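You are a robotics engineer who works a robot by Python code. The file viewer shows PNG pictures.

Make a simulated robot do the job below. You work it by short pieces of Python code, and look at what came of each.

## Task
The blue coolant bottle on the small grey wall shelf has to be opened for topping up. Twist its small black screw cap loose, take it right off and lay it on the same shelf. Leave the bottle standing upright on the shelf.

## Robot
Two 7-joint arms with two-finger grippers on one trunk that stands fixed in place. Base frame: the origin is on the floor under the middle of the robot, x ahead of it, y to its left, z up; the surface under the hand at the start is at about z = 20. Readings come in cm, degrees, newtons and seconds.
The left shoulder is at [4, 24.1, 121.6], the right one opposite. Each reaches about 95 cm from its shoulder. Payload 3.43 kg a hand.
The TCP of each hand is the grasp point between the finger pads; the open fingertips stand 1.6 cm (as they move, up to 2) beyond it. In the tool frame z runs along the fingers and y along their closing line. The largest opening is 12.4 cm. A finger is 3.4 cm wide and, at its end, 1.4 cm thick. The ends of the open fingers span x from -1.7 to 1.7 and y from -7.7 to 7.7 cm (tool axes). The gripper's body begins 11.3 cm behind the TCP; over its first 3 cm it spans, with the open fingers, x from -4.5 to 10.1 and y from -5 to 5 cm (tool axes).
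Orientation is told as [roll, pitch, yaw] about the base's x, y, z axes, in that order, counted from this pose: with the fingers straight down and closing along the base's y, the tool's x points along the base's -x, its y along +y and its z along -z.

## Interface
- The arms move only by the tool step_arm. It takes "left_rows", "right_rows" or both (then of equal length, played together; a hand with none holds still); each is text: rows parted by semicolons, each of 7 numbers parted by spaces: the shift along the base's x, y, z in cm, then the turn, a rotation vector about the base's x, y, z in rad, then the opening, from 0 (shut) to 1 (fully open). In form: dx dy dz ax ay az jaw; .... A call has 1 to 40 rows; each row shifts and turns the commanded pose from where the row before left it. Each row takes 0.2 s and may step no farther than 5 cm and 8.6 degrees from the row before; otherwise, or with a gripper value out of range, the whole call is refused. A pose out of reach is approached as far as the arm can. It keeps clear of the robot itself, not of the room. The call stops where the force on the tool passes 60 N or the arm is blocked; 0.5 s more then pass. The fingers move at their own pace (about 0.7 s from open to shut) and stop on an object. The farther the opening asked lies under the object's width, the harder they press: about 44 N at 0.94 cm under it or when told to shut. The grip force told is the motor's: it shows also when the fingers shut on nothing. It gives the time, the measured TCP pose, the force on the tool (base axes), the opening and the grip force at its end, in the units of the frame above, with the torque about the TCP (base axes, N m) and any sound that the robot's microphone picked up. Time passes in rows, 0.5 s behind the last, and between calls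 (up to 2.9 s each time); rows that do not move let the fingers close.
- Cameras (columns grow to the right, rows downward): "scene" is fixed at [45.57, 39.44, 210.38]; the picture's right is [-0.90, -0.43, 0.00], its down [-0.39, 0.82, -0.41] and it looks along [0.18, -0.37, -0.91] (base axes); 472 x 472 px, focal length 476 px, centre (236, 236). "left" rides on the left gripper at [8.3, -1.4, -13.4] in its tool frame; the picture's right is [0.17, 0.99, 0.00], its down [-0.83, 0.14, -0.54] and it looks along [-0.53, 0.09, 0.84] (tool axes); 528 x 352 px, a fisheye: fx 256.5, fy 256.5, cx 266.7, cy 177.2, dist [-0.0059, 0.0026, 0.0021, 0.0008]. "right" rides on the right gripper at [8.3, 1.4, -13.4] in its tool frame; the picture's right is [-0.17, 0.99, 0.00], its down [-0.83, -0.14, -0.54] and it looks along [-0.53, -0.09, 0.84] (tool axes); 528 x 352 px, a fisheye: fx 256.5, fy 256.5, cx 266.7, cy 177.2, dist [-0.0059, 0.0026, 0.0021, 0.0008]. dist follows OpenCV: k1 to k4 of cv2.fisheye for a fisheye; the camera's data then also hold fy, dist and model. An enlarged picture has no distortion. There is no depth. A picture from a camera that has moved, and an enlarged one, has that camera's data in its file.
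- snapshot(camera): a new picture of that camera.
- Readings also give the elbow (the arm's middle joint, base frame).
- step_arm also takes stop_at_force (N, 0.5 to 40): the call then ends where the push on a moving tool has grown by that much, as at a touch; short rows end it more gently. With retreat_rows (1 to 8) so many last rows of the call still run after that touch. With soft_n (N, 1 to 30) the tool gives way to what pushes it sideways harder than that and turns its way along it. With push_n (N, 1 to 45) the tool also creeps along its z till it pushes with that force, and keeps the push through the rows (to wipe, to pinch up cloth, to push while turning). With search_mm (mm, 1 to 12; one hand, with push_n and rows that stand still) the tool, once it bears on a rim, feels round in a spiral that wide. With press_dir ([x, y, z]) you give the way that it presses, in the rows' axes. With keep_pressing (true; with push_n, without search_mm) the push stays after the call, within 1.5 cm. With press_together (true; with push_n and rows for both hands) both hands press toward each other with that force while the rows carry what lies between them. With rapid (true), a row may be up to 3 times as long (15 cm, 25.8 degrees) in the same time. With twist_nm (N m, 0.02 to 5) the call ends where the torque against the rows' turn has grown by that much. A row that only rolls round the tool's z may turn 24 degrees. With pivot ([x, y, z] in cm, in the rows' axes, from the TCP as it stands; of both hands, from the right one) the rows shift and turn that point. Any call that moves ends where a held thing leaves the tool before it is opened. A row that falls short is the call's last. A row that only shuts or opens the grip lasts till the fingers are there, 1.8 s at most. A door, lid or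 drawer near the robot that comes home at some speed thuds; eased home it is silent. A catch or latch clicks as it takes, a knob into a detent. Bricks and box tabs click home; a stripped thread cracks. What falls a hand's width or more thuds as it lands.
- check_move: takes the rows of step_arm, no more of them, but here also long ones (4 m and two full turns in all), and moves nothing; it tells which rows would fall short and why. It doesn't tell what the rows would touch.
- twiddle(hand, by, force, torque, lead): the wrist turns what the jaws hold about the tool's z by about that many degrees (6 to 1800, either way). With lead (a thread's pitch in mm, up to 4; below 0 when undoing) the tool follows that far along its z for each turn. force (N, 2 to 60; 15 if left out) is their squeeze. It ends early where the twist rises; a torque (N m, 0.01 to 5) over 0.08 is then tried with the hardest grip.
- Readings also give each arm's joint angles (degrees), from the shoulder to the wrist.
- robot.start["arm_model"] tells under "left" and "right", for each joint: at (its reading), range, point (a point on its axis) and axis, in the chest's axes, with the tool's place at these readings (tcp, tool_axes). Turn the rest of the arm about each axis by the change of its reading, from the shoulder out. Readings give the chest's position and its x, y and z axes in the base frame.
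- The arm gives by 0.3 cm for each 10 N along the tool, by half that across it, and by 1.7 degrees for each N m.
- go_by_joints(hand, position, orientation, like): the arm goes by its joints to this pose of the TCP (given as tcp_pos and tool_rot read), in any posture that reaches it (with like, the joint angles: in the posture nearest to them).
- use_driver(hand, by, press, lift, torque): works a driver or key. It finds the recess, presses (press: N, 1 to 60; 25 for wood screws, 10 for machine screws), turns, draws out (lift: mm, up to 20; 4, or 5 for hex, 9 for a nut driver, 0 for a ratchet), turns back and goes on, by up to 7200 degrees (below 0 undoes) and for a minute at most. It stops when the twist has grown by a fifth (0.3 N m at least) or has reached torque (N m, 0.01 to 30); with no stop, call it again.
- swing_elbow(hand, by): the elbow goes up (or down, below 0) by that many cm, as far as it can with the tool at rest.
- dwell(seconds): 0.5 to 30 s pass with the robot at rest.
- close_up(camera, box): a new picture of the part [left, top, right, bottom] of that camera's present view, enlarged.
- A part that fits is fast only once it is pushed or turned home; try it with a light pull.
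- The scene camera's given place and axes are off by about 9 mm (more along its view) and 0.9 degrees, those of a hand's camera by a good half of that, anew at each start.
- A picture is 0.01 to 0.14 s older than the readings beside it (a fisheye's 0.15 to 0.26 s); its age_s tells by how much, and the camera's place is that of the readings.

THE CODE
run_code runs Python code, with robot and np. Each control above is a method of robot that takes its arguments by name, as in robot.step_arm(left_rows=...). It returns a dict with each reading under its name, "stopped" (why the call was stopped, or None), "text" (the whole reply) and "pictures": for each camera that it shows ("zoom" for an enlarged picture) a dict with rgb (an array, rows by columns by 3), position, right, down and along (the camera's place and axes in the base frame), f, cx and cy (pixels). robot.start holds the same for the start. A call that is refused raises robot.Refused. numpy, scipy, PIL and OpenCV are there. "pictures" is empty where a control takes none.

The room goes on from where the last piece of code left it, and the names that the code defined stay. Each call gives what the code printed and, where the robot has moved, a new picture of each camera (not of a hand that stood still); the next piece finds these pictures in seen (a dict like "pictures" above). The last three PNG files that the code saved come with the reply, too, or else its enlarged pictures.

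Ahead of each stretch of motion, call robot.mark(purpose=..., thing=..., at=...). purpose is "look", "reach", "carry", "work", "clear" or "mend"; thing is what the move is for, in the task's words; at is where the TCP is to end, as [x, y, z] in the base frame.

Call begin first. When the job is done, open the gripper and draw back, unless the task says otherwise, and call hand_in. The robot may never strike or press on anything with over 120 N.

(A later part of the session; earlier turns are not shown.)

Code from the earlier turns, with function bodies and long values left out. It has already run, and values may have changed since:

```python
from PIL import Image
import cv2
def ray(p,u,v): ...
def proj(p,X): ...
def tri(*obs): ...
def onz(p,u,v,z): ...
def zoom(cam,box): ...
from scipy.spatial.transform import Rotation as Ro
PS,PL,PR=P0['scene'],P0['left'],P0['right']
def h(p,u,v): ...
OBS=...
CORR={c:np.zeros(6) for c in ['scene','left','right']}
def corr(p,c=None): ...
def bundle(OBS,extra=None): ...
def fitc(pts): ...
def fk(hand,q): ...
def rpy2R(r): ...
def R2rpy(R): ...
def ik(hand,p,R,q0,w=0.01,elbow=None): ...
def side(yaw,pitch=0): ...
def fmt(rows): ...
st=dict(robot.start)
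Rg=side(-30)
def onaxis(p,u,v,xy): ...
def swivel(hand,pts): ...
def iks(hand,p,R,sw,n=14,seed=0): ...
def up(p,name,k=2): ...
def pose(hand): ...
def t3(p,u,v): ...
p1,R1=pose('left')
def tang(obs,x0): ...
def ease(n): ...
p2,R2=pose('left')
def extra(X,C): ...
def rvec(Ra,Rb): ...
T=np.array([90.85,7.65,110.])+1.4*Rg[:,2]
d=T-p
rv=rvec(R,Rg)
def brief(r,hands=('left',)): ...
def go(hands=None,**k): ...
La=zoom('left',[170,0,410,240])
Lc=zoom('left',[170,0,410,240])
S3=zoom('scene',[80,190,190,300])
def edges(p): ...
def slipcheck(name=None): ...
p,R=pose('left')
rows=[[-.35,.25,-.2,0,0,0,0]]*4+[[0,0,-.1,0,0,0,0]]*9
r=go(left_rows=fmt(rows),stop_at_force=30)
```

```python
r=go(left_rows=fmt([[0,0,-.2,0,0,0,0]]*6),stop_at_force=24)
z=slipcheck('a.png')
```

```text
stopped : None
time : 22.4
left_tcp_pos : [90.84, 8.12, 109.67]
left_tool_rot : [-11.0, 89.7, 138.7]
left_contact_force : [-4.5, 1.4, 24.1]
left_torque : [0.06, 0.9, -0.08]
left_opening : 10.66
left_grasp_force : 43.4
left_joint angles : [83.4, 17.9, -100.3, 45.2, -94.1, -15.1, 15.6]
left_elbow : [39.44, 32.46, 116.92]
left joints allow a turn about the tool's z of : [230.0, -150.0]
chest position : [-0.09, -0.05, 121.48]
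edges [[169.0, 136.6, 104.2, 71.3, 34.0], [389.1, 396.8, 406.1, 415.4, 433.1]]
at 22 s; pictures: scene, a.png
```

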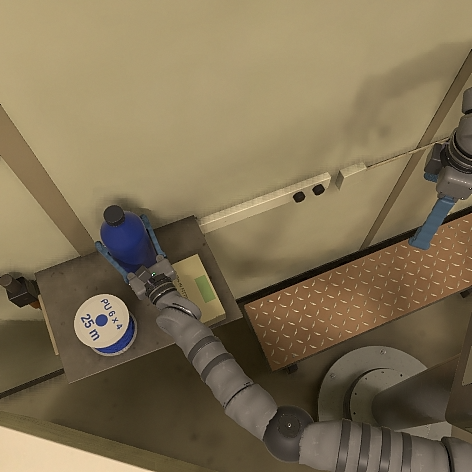

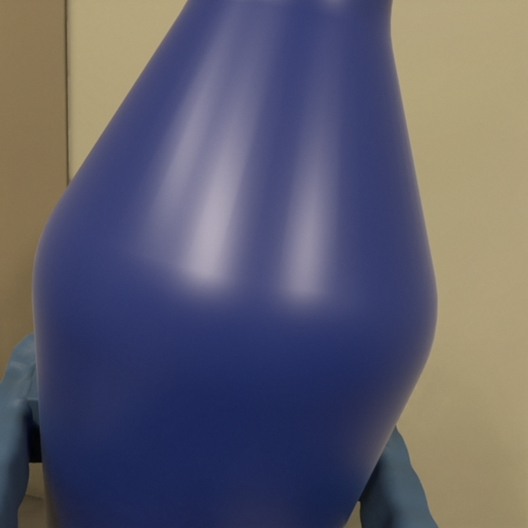

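```python
def jac(hand,q):
    P,Q,_=fk(hand,q);J=np.zeros((6,7))
    for i in range(7):
        q2=np.array(q,float);q2[i]+=.01;P2,Q2,_=fk(hand,q2)
        J[:3,i]=(P2-P)/.01;J[3:,i]=np.degrees(rvec(Q,Q2))/.01
    return J,P,Q
def follow(hand,q,pts,Rs):
    q=np.array(q,float);out=[]
    for p,R in zip(pts,Rs):
        for k in range(3):
            J,P,Q=jac(hand,q);q=q+np.linalg.pinv(J)@np.concatenate([p-P,np.degrees(rvec(Q,R))])
        out.append(q.copy())
    return out
a=np.array([77.59,14.56,110.53]);b=np.array([90.78,7.44,110.49])
print(follow('left',[93.2,43.4,-112.6,90.4,-40.9,-29.7,-28.9],np.linspace(a,b,20),[Rg]*20)[-1],'seen 85.3 17.9 -103.1 46.9 -83.8 -15.9 8.4')
print(follow('left',[85.3,17.9,-103.1,46.9,-83.8,-15.9,8.4],np.linspace(b,[88.59,8.91,118.87],20),[Rg]*20)[-1],'seen 94.4 24.9 -105.1 59.9 -56.6 -12.6 -16.7')
p,R=pose('left');W=np.array([55.5,-5.9,117.2])
pts=list(np.linspace(p,[90.8,8.1,117.2],10))+list(np.linspace([90.8,8.1,117.2],W,40))
for q in follow('left',st['left_joint angles'],pts,[Rg]*50)[::5]:
    f=fk('left',q);print(q.round(0),f[0],f[2][3],round(swivel('left',f[2])))
```

```text
[  85.52   18.03 -103.63   46.95  -84.77  -16.1     9.92] seen 85.3 17.9 -103.1 46.9 -83.8 -15.9 8.4
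[  96.11   25.07 -107.98   60.78  -54.97  -12.92  -15.68] seen 94.4 24.9 -105.1 59.9 -56.6 -12.6 -16.7
[ 83.  19. -99.  46. -93. -15.  14.] [ 90.84   8.12 109.67] [ 39.4   32.72 116.85] 8
[ 86.  20. -97.  49. -90. -10.   7.] [ 90.82   8.11 113.85] [ 39.34  33.71 118.72] 6
[ 88.  21. -95.  51. -87.  -6.   2.] [ 90.8   8.1 117.2] [ 39.3   34.19 120.18] 4
[  97.   25. -111.   68.  -37.  -20.  -29.] [ 86.27   6.31 117.2 ] [ 38.23  37.03 124.74] 19
[ 102.   28. -118.   81.  -22.  -31.  -34.] [ 81.75   4.51 117.2 ] [ 37.28  38.47 127.48] 24
[ 106.   29. -120.   92.  -12.  -40.  -38.] [ 77.22   2.72 117.2 ] [ 36.53  39.38 129.12] 26
[ 108.   30. -121.  102.   -5.  -49.  -40.] [ 72.7    0.92 117.2 ] [ 36.05  39.87 130.12] 26
[ 109.   30. -120.  111.    1.  -58.  -41.] [ 68.17  -0.87 117.2 ] [ 35.89  39.91 130.64] 25
[ 109.   29. -119.  118.    7.  -68.  -42.] [ 63.65  -2.67 117.2 ] [ 36.07  39.47 130.77] 24
[ 108.   28. -117.  125.   13.  -78.  -42.] [ 59.12  -4.46 117.2 ] [ 36.62  38.43 130.5 ] 23
at 22 s; pictures: none, as the robot has not moved
```

```python
robot.mark(purpose='carry',thing='blue coolant bottle',at=W.tolist())
N=26
def pad(w,a,N):o=np.zeros(N);o[a:a+len(w)]=w;return o
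wl=pad(ease(8),0,N);wr=pad(ease(20),6,N);wR=ease(N)
dxy=W-p;dxy[2]=0
Lrows=[[*(dxy*b+np.array([0,0,9.66])*a),0,0,0,0] for a,b in zip(wl,wr)]
pr,Rr_=pose('right');H=np.array([54,-5,136.5]);Rh=rpy2R([0,0,-120]);rv=rvec(Rr_,Rh)
Rrows=[[*((H-pr)*a),*(rv*a),1-.45*c] for a,c in zip(wR,np.cumsum(wR))]
ck=robot.check_move(left_rows=fmt(Lrows),right_rows=fmt(Rrows))['text'];print(ck)
if ck.startswith('every row'):
    r=go(left_rows=fmt(Lrows),right_rows=fmt(Rrows))
    z=slipcheck()
    Rz=zoom('right',[170,90,370,290]);Rz['cam']='right';up(Rz,'a.png')
    u,v=proj(corr(PS),[54,-5,131])
    S4=zoom('scene',[int(u-55),int(v-55),int(u+55),int(v+55)]);S4['cam']='scene';up(S4,'b.png')
```

```text
every row is in reach
stopped : None
time : 27.9
left_tcp_pos : [55.44, -6.09, 117.26]
left_tool_rot : [-11.0, 89.6, 139.0]
left_contact_force : [-1.1, 0.3, -11.2]
left_torque : [-0.06, -0.17, 0.02]
left_opening : 10.59
left_grasp_force : 43.6
left_joint angles : [108.7, 24.0, -116.4, 129.9, 19.6, -86.9, -38.8]
left_elbow : [37.16, 36.45, 131.34]
right_tcp_pos : [54.06, -5.01, 136.59]
right_tool_rot : [-0.3, 0.0, -120.1]
right_contact_force : [-0.4, 0.3, 0.9]
right_torque : [-0.01, 0.0, 0.0]
right_opening : 6.99
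right_grasp_force : 0.0
right_joint angles : [134.5, 4.8, -106.1, 46.9, -107.8, 146.5, -74.9]
right_elbow : [30.89, -24.32, 146.58]
left joints allow a turn about the tool's z of : [180.0, -270.0]
right joints allow a turn about the tool's z of : [250.0, -100.0]
chest position : [0.04, 0.11, 121.48]
edges [[168.6, 136.4, 104.0, 71.7, 34.2], [388.8, 396.9, 406.2, 415.5, 432.8]]
at 28 s; pictures: scene, right, left, a.png, b.png
```

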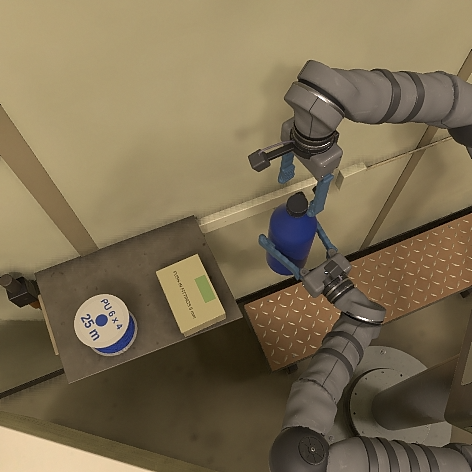

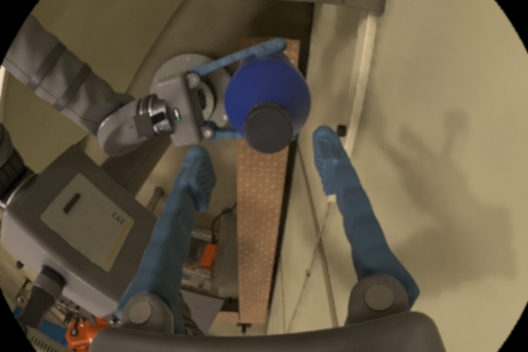

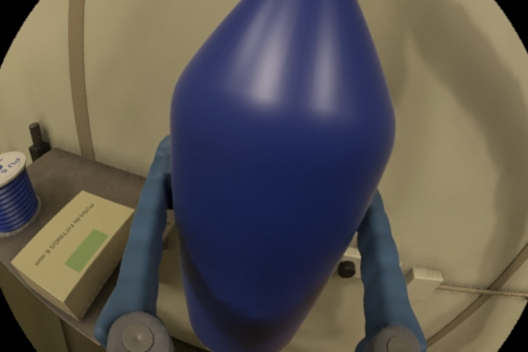

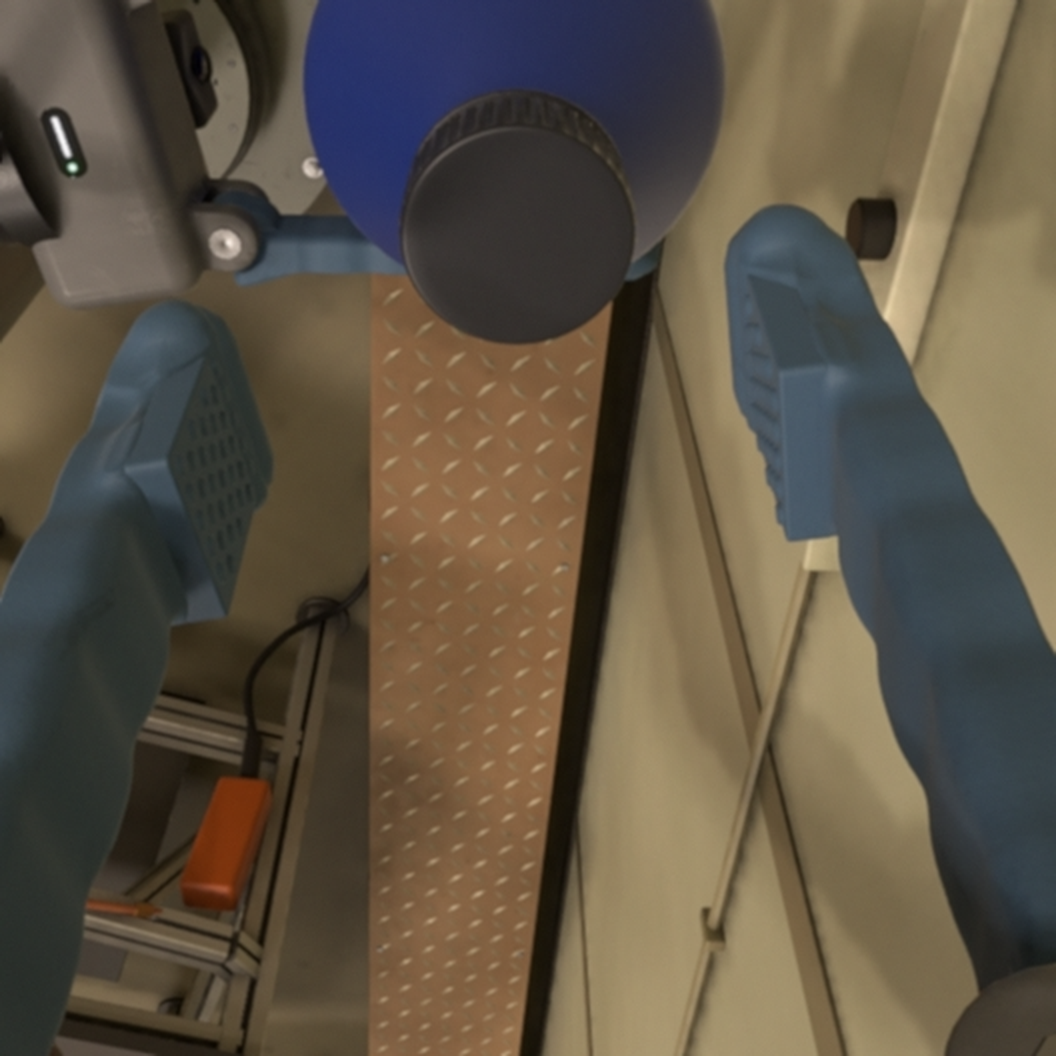

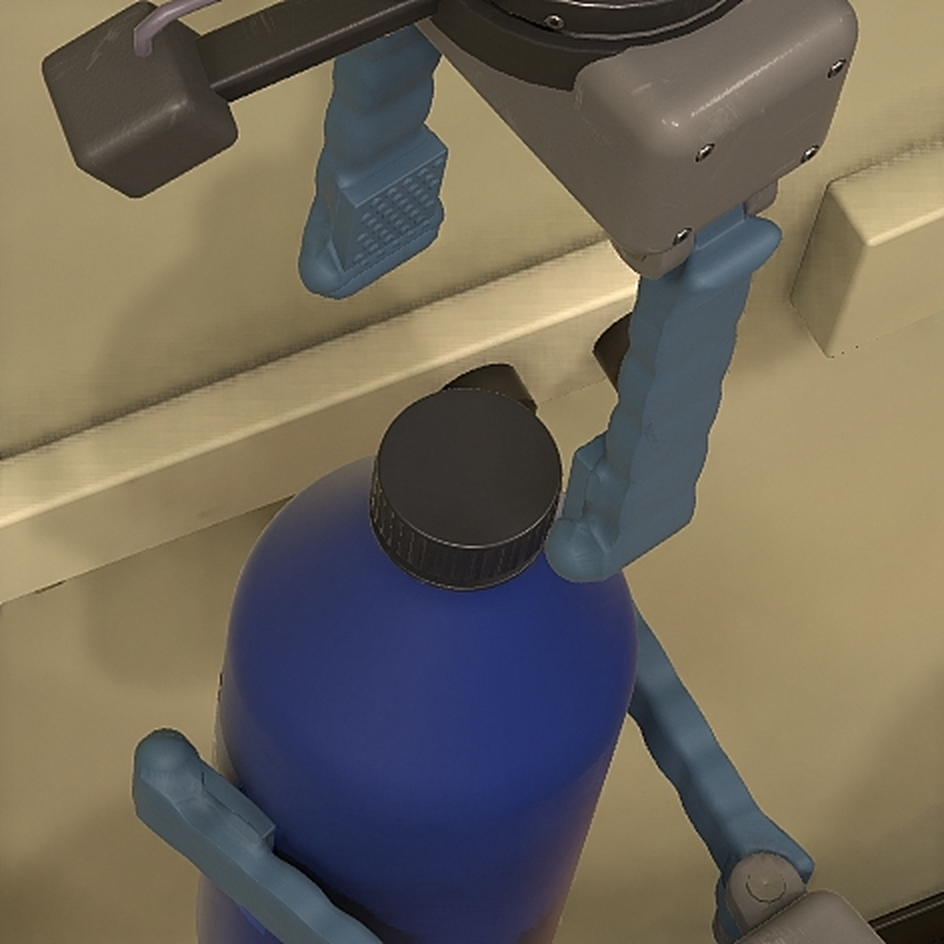

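```python
OBS['rp++']=[h(Rz,782,370),h(S4,356,207)]
OBS['rp-+']=[h(Rz,788,541),h(S4,447,149)]
OBS['rp+-']=[h(Rz,167,460),h(S4,575,452)]
OBS['cap4']=[h(Rz,519,240),h(S4,469,467)]
OBS['hinr4']=[h(Rz,226,243),h(S4,766,886)]
p4,R4=pose('right');pl4,Rl4=pose('left')
extra2=extra
def extra(X,C):
    r=extra2(X,C);T=lambda n:R4.T@(X[n]-p4)
    r+=list((T('rp++')-T('rp+-')*[1,-1,1])/.08)+list((T('rp++')-T('rp-+')*[-1,1,1])/.1)
    r+=list((proj(corr(Rz,C['right']),p4+R4@(T('rp++')*[-1,-1,1]))-[113,308])/1.5)
    r+=list((Rl4.T@(X['hinr4']-pl4)-R1.T@(X['hinr']-p1))/.12)
    r.append((T('rp++')[2]-(R2.T@(X['padr2']-p2))[2])/.12)
    return r
X,o=bundle(OBS,extra);print(o.cost)
for c in CORR:print(c,np.degrees(CORR[c][:3]),CORR[c][3:])
for n in ['cap','cap4','sh_bn','sh_bf','sh_fn','boxa','boxb']:print(n,X[n])
for n in ['rp++','rp-+','rp+-','cap4']:print(n,R4.T@(X[n]-p4),[(proj(corr(p),X[n])-[u,v]).round(1).tolist() for p,u,v in OBS[n]])
print('cap in left tool',Rl4.T@(X['cap4']-pl4),Rl4.T@(X['hinr4']-pl4))
zc=X['cap4'][2]
print(fitc([onz(corr(Rz),u/2,v/2,zc) for u,v in [(404,235),(634,232),(519,126),(519,344)]]))
print(fitc([onz(corr(S4),u/2,v/2,zc) for u,v in [(377,468),(561,468),(469,388),(469,547)]]))
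Lz=zoom('left',[170,0,450,280]);Lz['cam']='left';up(Lz,'a.png',1)
u,v=proj(corr(PS),p4+R4@[0,3.5,0]);F=zoom('scene',[int(u-40),int(v-40),int(u+40),int(v+40)]);F['cam']='scene'
Image.fromarray(F['rgb'][156:316,156:316]).resize((960,960),Image.LANCZOS).save('b.png')
```

```text
23.086898566894288
scene [ 0.91 -0.46  0.99] [ 0.16  0.03 -1.15]
left [ 0.05 -0.07  0.57] [-0.09 -0.38  0.73]
right [-0.34  0.19 -0.14] [ 0.21  0.31 -0.22]
cap [ 91.08   7.37 123.13]
cap4 [ 54.35  -5.37 130.48]
sh_bn [82.67 -9.51 95.9 ]
sh_bf [112.81  22.68  95.91]
sh_fn [58.6  10.75 95.91]
boxa [ 82.48  10.58 100.89]
boxb [ 75.28   1.88 100.88]
rp++ [ 1.24  3.59 -2.01] [[0.1, 0.1], [1.6, 0.4]]
rp-+ [-1.2   3.58 -2.  ] [[0.1, 0.1], [2.2, 1.1]]
rp+- [ 1.2  -3.58 -2.02] [[-0.1, -0.3], [0.5, -1.6]]
cap4 [-0.17  0.46  6.11] [[0.0, 0.1], [-1.4, 1.1]]
cap in left tool [13.21 -0.09 -1.4 ] [  1.42   3.65 -10.29]
(array([54.34, -5.38,  2.05]), array([-0.01, -0.01,  0.01,  0.01]))
(array([54.32, -5.46,  2.06]), array([ 0.01,  0.01, -0.01, -0.01]))
at 28 s; pictures: a.png, b.png
```

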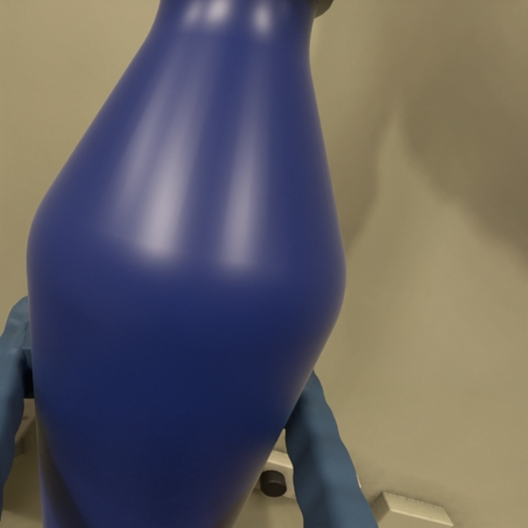

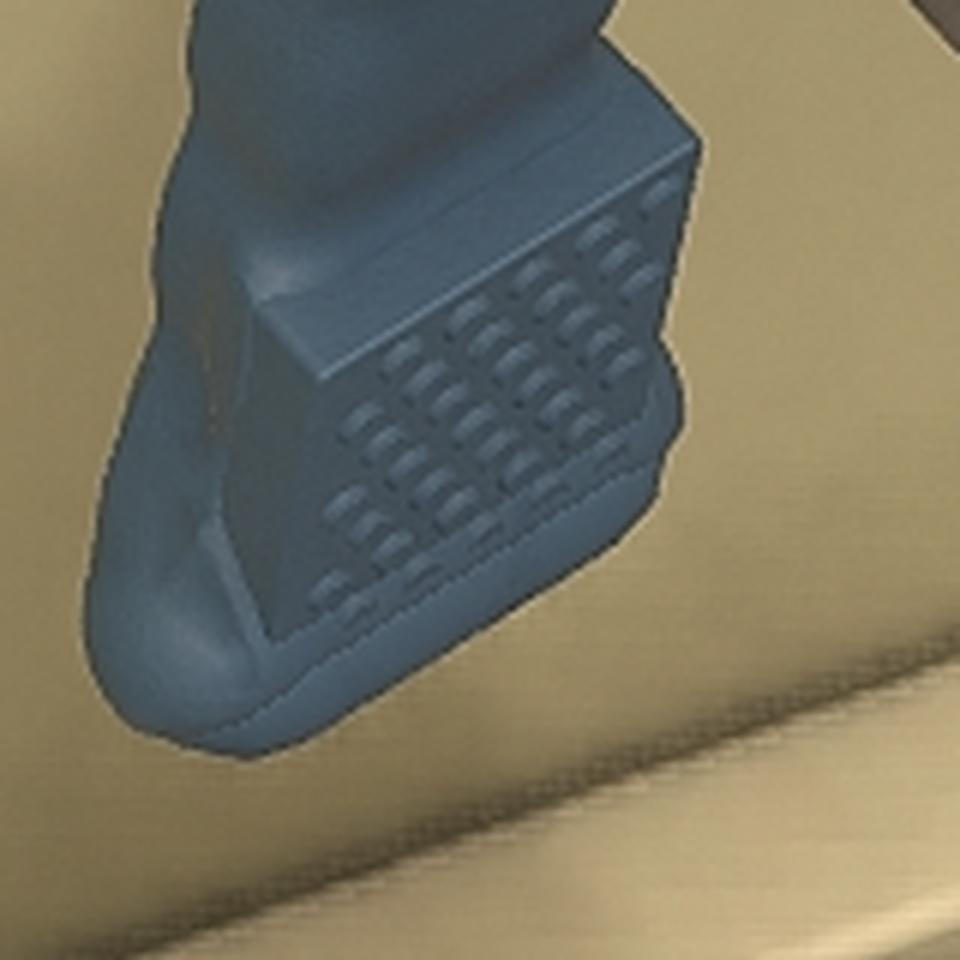

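```python
Cg=np.array([54.35,-5.37,130.62])
robot.mark(purpose='reach',thing='small black screw cap',at=Cg.tolist())
d=Cg-p4;rv=rvec(R4,rpy2R([0,0,-120.1]));w=ease(6)
rows=[[*(d*a),*(rv*a),.55-.13*c] for a,c in zip(w,np.cumsum(w))]
r=go(right_rows=fmt(rows),hands=('left','right'))
Rz2=zoom('right',[170,90,370,290]);Rz2['cam']='right';up(Rz2,'a.png')
u,v=proj(corr(PS),[54,-5,131]);BOX=[int(u-55),int(v-55),int(u+55),int(v+55)]
S5=zoom('scene',BOX);S5['cam']='scene';up(S5,'b.png')
```

```text
stopped : None
time : 29.5
left_tcp_pos : [55.42, -6.1, 117.27]
left_tool_rot : [-9.9, 89.6, 139.9]
left_contact_force : [0.4, -0.2, -11.2]
left_torque : [-0.07, -0.16, 0.01]
left_opening : 10.59
left_grasp_force : 43.0
left_joint angles : [108.8, 24.1, -116.4, 129.9, 19.5, -86.7, -38.8]
left_elbow : [37.08, 36.71, 131.52]
right_tcp_pos : [54.43, -5.43, 130.59]
right_tool_rot : [0.0, 0.1, -120.1]
right_contact_force : [0.8, -0.4, -0.6]
right_torque : [0.02, 0.0, 0.0]
right_opening : 5.32
right_grasp_force : 0.1
right_joint angles : [128.0, 11.8, -98.5, 61.8, -107.7, 136.0, -58.7]
right_elbow : [32.77, -28.56, 143.65]
right joints allow a turn about the tool's z of : [240.0, -110.0]
chest position : [0.04, 0.1, 121.48]
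at 30 s; pictures: scene, right, a.png, b.png
```

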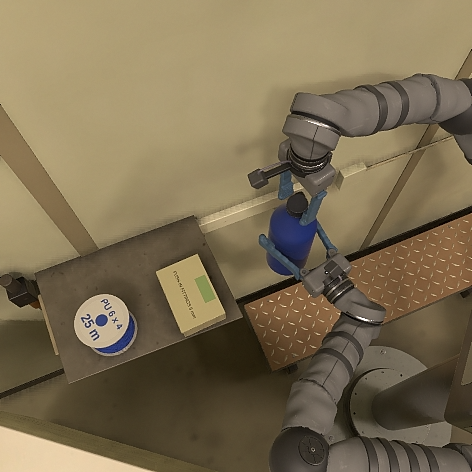

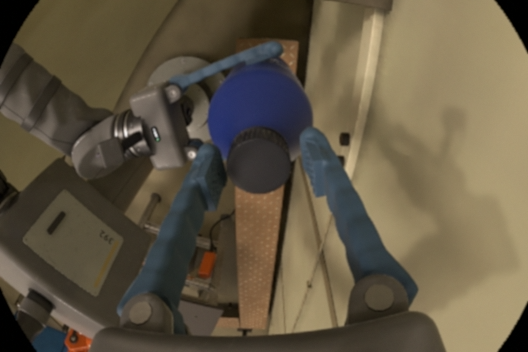

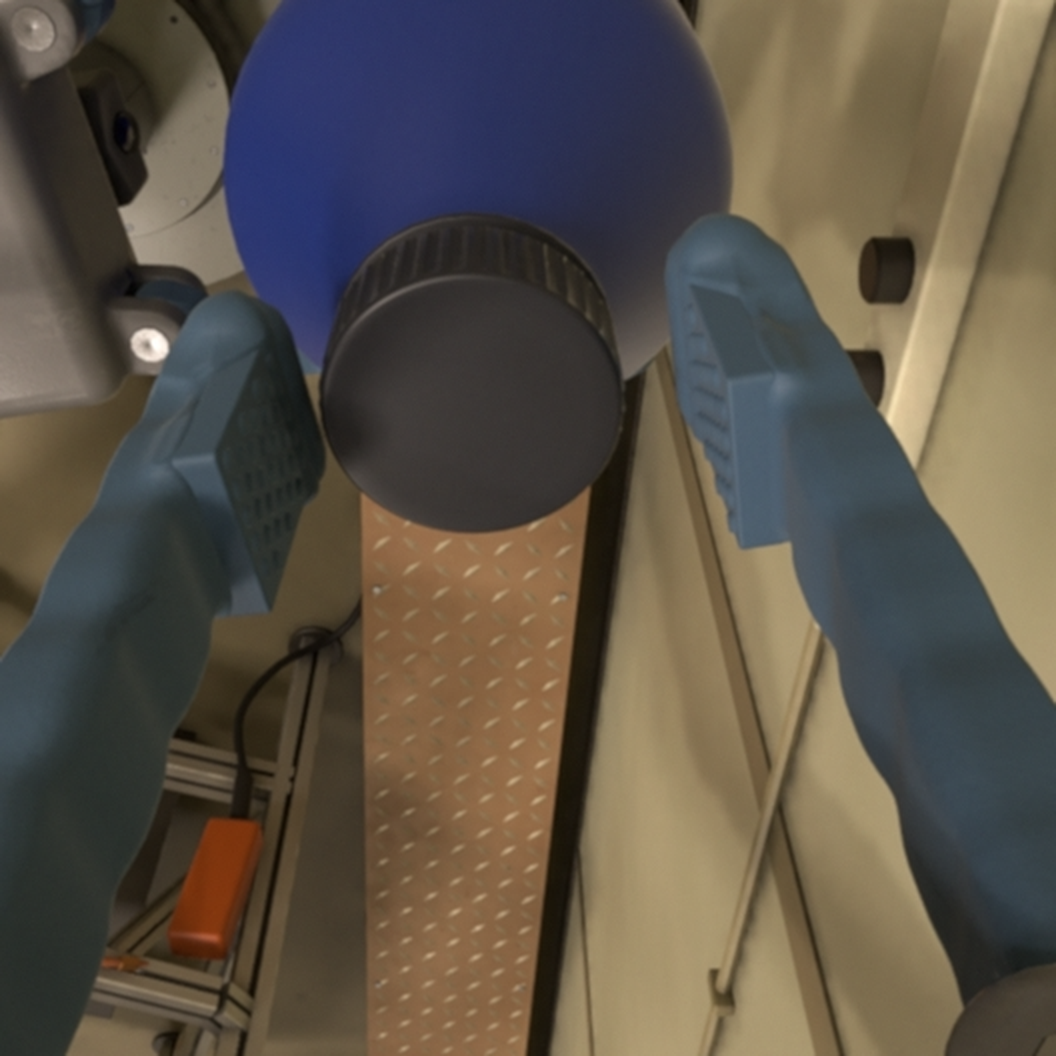

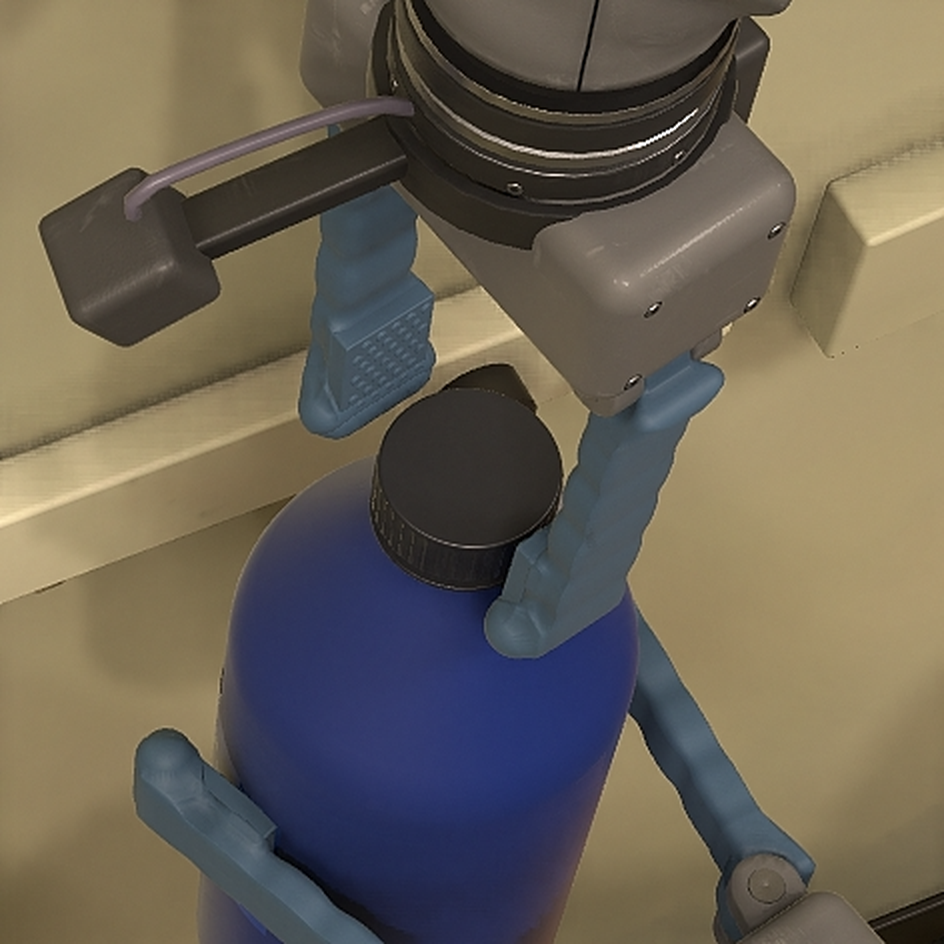

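```python
p5,R5=pose('right')
for zc in (130.3,130.6,130.9):
    a=fitc([onz(corr(Rz2),u/2,v/2,zc) for u,v in [(326,400),(621,400),(473,277),(473,533)]])[0]
    b=fitc([onz(corr(Rz),u/2,v/2,zc) for u,v in [(404,235),(634,232),(519,126),(519,344)]])[0]
    print(zc,a,b,R5.T@(np.array([a[0],a[1],zc])-p5))
```

```text
130.3 [54.08 -5.41  2.02] [54.29 -5.44  2.07] [-0.16 -0.31  0.29]
130.6 [54.2  -5.28  1.98] [54.37 -5.34  2.04] [ 0.02 -0.28 -0.01]
130.9 [54.32 -5.15  1.94] [54.45 -5.24  2.01] [ 0.19 -0.24 -0.31]
at 30 s; pictures: none, as the robot has not moved
```

```python
def T5(a,b):
    Xp,e=tri(h(corr(Rz2),*a),h(corr(S5),*b));return R5.T@(Xp-p5),e
print(T5((730,378),(341,349)));print(T5((743,548),(433,294)));print(T5((214,455),(519,544)))
o_,d_=ray(corr(Rz2),0,0)
cc=proj(corr(Rz2),[54.08,-5.41,130.3])*2;print(cc)
print('cap',T5(cc,(469,467)))
```

```text
(array([ 1.61,  2.81, -2.75]), array([0., 0.]))
(array([-1.09,  2.91, -2.27]), array([0.05, 0.05]))
(array([ 1.19, -3.07, -2.13]), array([0.01, 0.01]))
[473.87 413.56]
cap (array([ 0.12, -0.24, -0.25]), array([0.04, 0.04]))
at 30 s; pictures: none, as the robot has not moved
```

```python
d=R5@[0.05,-.24,0.08]
robot.mark(purpose='work',thing='small black screw cap',at=(p5+d).round(1).tolist())
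r=go(right_rows=fmt([[*d,0,0,0,.37],[0,0,0,0,0,0,0],[0,0,0,0,0,0,0]]),hands=('left','right'))
if 3.6<r['right_opening']<4.8 and np.linalg.norm(r['right_contact_force'])<10:
    r=go(right_rows=fmt([[0,0,0.003,0,0,np.radians(4),0]]*5),twist_nm=2.0,hands=('left','right'))
z=slipcheck()
Rz3=zoom('right',[170,90,370,290]);Rz3['cam']='right';up(Rz3,'a.png')
S6=zoom('scene',BOX);S6['cam']='scene';up(S6,'b.png')
```

```text
stopped : None
time : 31.2
left_tcp_pos : [55.59, -6.03, 117.31]
left_tool_rot : [9.6, 89.5, 159.5]
left_contact_force : [2.1, 0.1, -3.6]
left_mean force : [1.53, -0.22, -4.16]
left_torque : [-0.14, -0.09, -0.07]
left_opening : 10.59
left_grasp_force : 43.6
left_joint angles : [108.9, 24.1, -116.3, 129.8, 19.6, -86.5, -38.8]
left_elbow : [37.08, 36.71, 131.52]
right_tcp_pos : [54.27, -5.24, 130.12]
right_tool_rot : [0.1, 0.1, -119.9]
right_contact_force : [-1.8, -0.2, -1.7]
right_mean force : [-1.1, 0.2, -0.71]
right_torque : [0.08, 0.2, 0.05]
right_opening : 3.75
right_grasp_force : 42.4
right_joint angles : [127.7, 12.1, -98.2, 62.7, -107.6, 135.5, -57.9]
right_elbow : [33.16, -28.58, 143.81]
right joints allow a turn about the tool's z of : [240.0, -110.0]
chest position : [0.04, 0.11, 121.48]
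stopped : None
time : 32.8
left_tcp_pos : [55.59, -6.1, 117.37]
left_tool_rot : [9.5, 89.6, 160.9]
left_contact_force : [0.2, 1.6, -0.8]
left_torque : [-0.14, -0.08, 0.87]
left_opening : 10.59
left_grasp_force : 43.5
left_joint angles : [108.2, 23.3, -115.5, 129.8, 21.7, -89.6, -38.4]
left_elbow : [37.59, 35.94, 130.94]
right_tcp_pos : [54.24, -5.28, 130.13]
right_tool_rot : [0.1, 0.0, -101.9]
right_contact_force : [-0.2, -0.7, -3.2]
right_torque : [0.01, 0.1, -0.83]
right_opening : 3.63
right_grasp_force : 40.3
right_joint angles : [128.4, 11.9, -99.7, 62.9, -105.5, 134.1, -75.4]
right_elbow : [33.14, -28.6, 143.72]
right joints allow a turn about the tool's z of : [260.0, -90.0]
chest position : [0.04, 0.11, 121.48]
edges [[168.9, 136.5, 104.1, 71.8, 34.3], [363.4, 395.5, 405.6, 415.4, 432.9]]
at 33 s; pictures: scene, right, left, a.png, b.png
```

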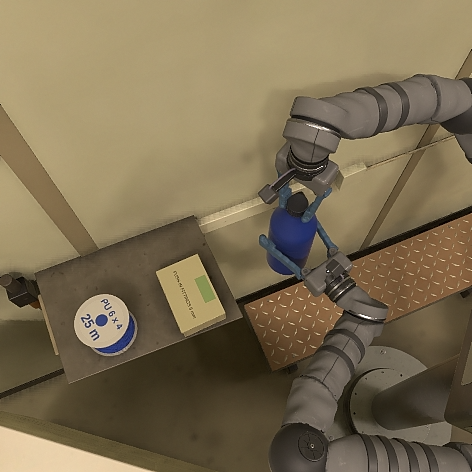

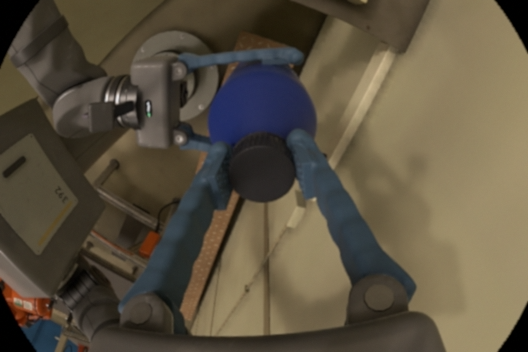

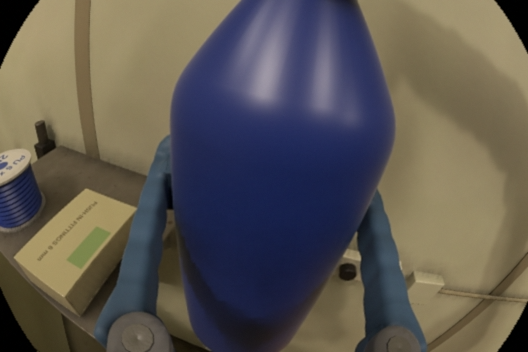

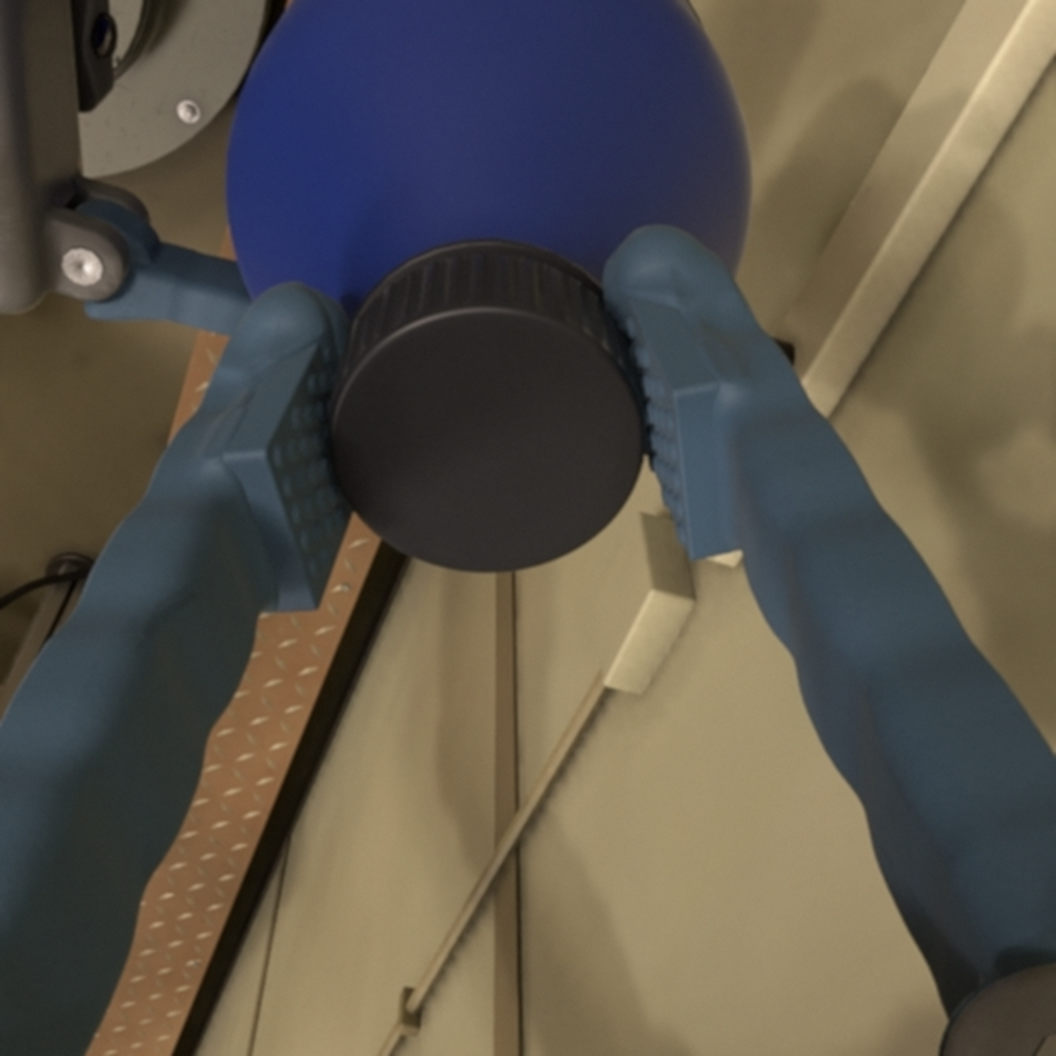

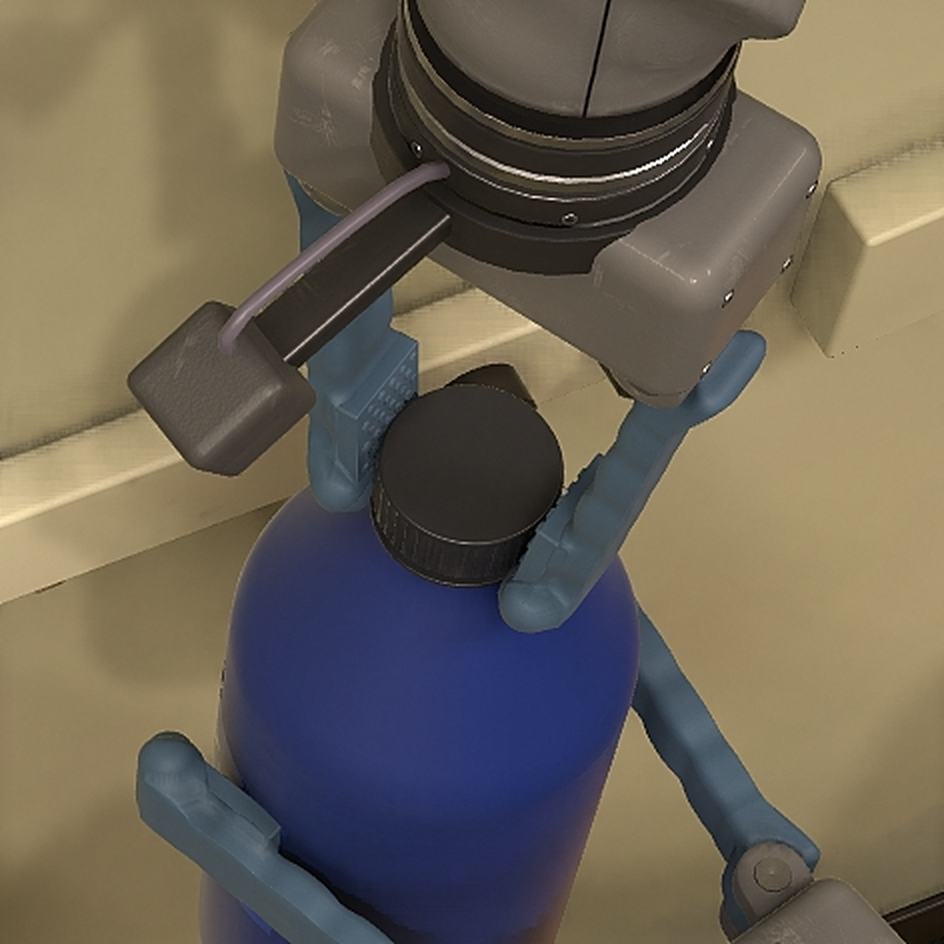

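```python
r=go(right_rows=fmt([[0,0,0.005,0,0,np.radians(7),0]]*5),twist_nm=1.2,hands=('left','right'))
Rz4=zoom('right',[170,90,370,290]);Rz4['cam']='right';up(Rz4,'a.png')
S7=zoom('scene',BOX);S7['cam']='scene';up(S7,'b.png')
```

```text
stopped : None
time : 34.4
left_tcp_pos : [55.57, -6.09, 117.4]
left_tool_rot : [33.5, 89.7, -175.7]
left_contact_force : [-0.5, 2.3, -0.9]
left_torque : [-0.27, -0.17, 0.47]
left_opening : 10.59
left_grasp_force : 43.6
left_joint angles : [108.5, 23.7, -115.8, 129.9, 20.7, -88.3, -38.5]
left_elbow : [37.23, 36.1, 131.35]
right_tcp_pos : [54.22, -5.22, 130.22]
right_tool_rot : [0.3, 0.1, -65.7]
right_contact_force : [0.8, -1.4, -3.4]
right_torque : [0.01, 0.06, -0.46]
right_opening : 3.68
right_grasp_force : 42.0
right_joint angles : [129.8, 11.7, -102.2, 62.7, -102.0, 132.1, -111.0]
right_elbow : [32.56, -28.37, 144.27]
right joints allow a turn about the tool's z of : [300.0, -60.0]
chest position : [0.04, 0.11, 121.48]
at 34 s; pictures: scene, right, left, a.png, b.png
```

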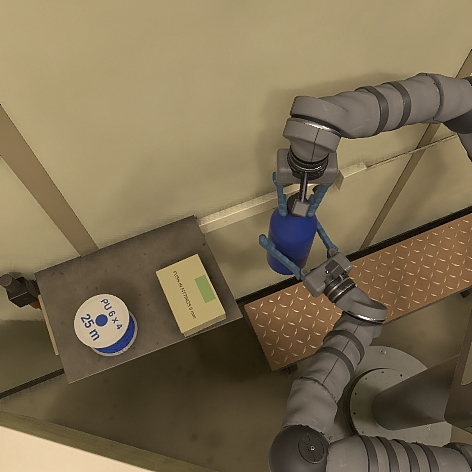

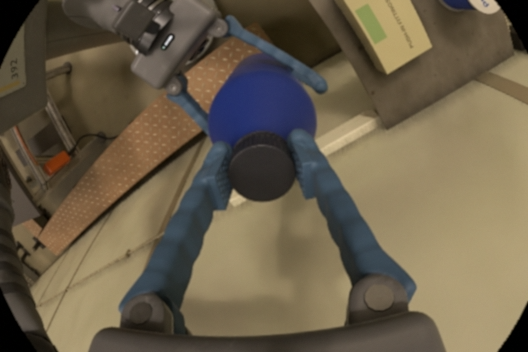

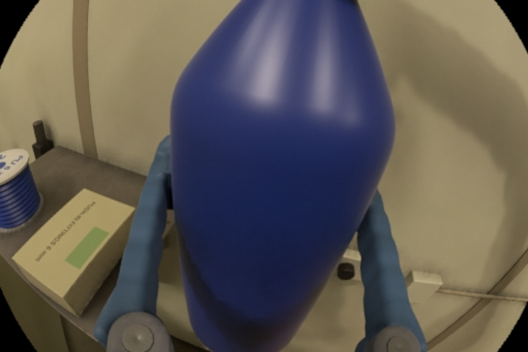

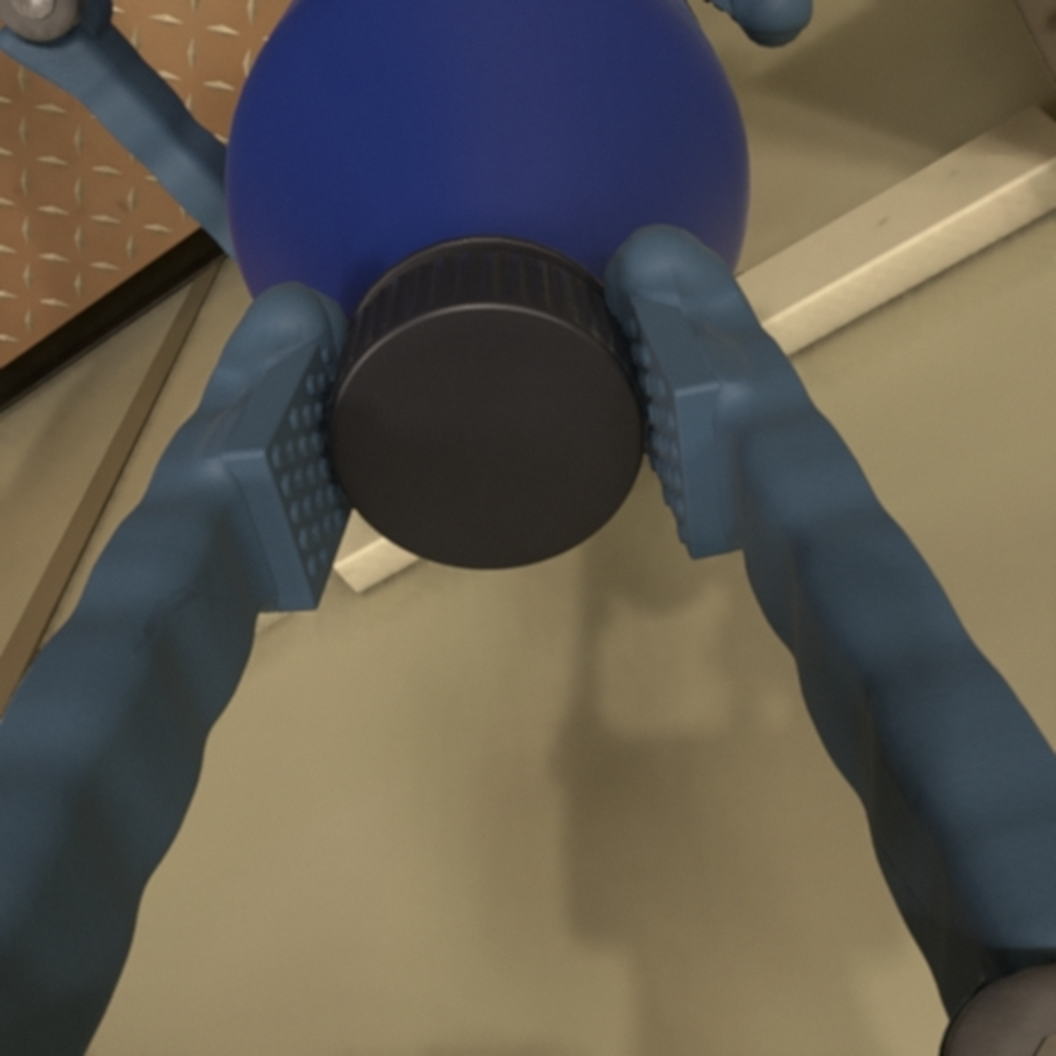

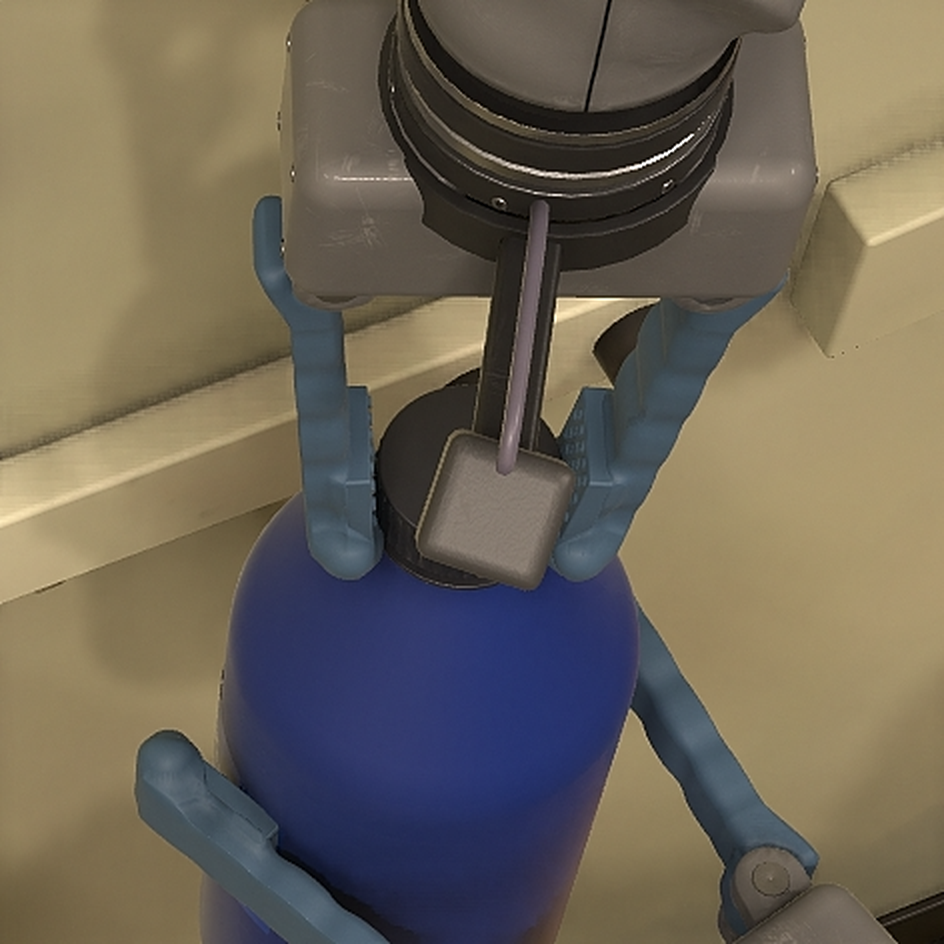

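```python
r=robot.twiddle(hand='right',by=-900,force=28,torque=1.2,lead=-3.5);st.update(r);print(r['text'])
z=slipcheck()
Rz5=zoom('right',[170,90,370,290]);Rz5['cam']='right';up(Rz5,'a.png')
S8=zoom('scene',BOX);S8['cam']='scene';up(S8,'b.png')
```

```text
time: 100.9
left_tcp_pos: [55.53, -6.14, 117.53]
left_tool_rot: [19.8, 89.5, 169.7]
left_contact_force: [0.4, 0.0, -10.1]
left_torque: [-0.06, -0.15, 0.01]
left_opening: 10.59
left_grasp_force: 42.2
left_joint angles: [108.8, 24.0, -115.9, 129.9, 19.9, -86.7, -39.0]
left_elbow: [37.19, 36.68, 131.37]
right_tcp_pos: [54.2, -5.31, 131.39]
right_tool_rot: [0.0, 0.2, 161.3]
right_contact_force: [0.0, 0.2, -1.0]
right_torque: [0.02, -0.02, -0.01]
right_opening: 3.96
right_grasp_force: 43.3
right_joint angles: [134.3, 9.8, -109.9, 60.5, -93.7, 129.1, 20.2]
right_elbow: [30.56, -27.52, 146.57]
chest position: [0.04, 0.11, 121.48]
chest axes: [[1.0, 0.0, -0.0003], [0.0, 1.0, 0.0], [0.0003, 0.0, 1.0]]
fingers rolled: -759.0
strokes: 12
stopped: it has come off its thread and is still held
edges [[169.4, 136.9, 104.5, 72.2, 34.8], [388.5, 396.5, 405.8, 415.1, 432.0]]
at 101 s; pictures: scene, right, left, a.png, b.png
```

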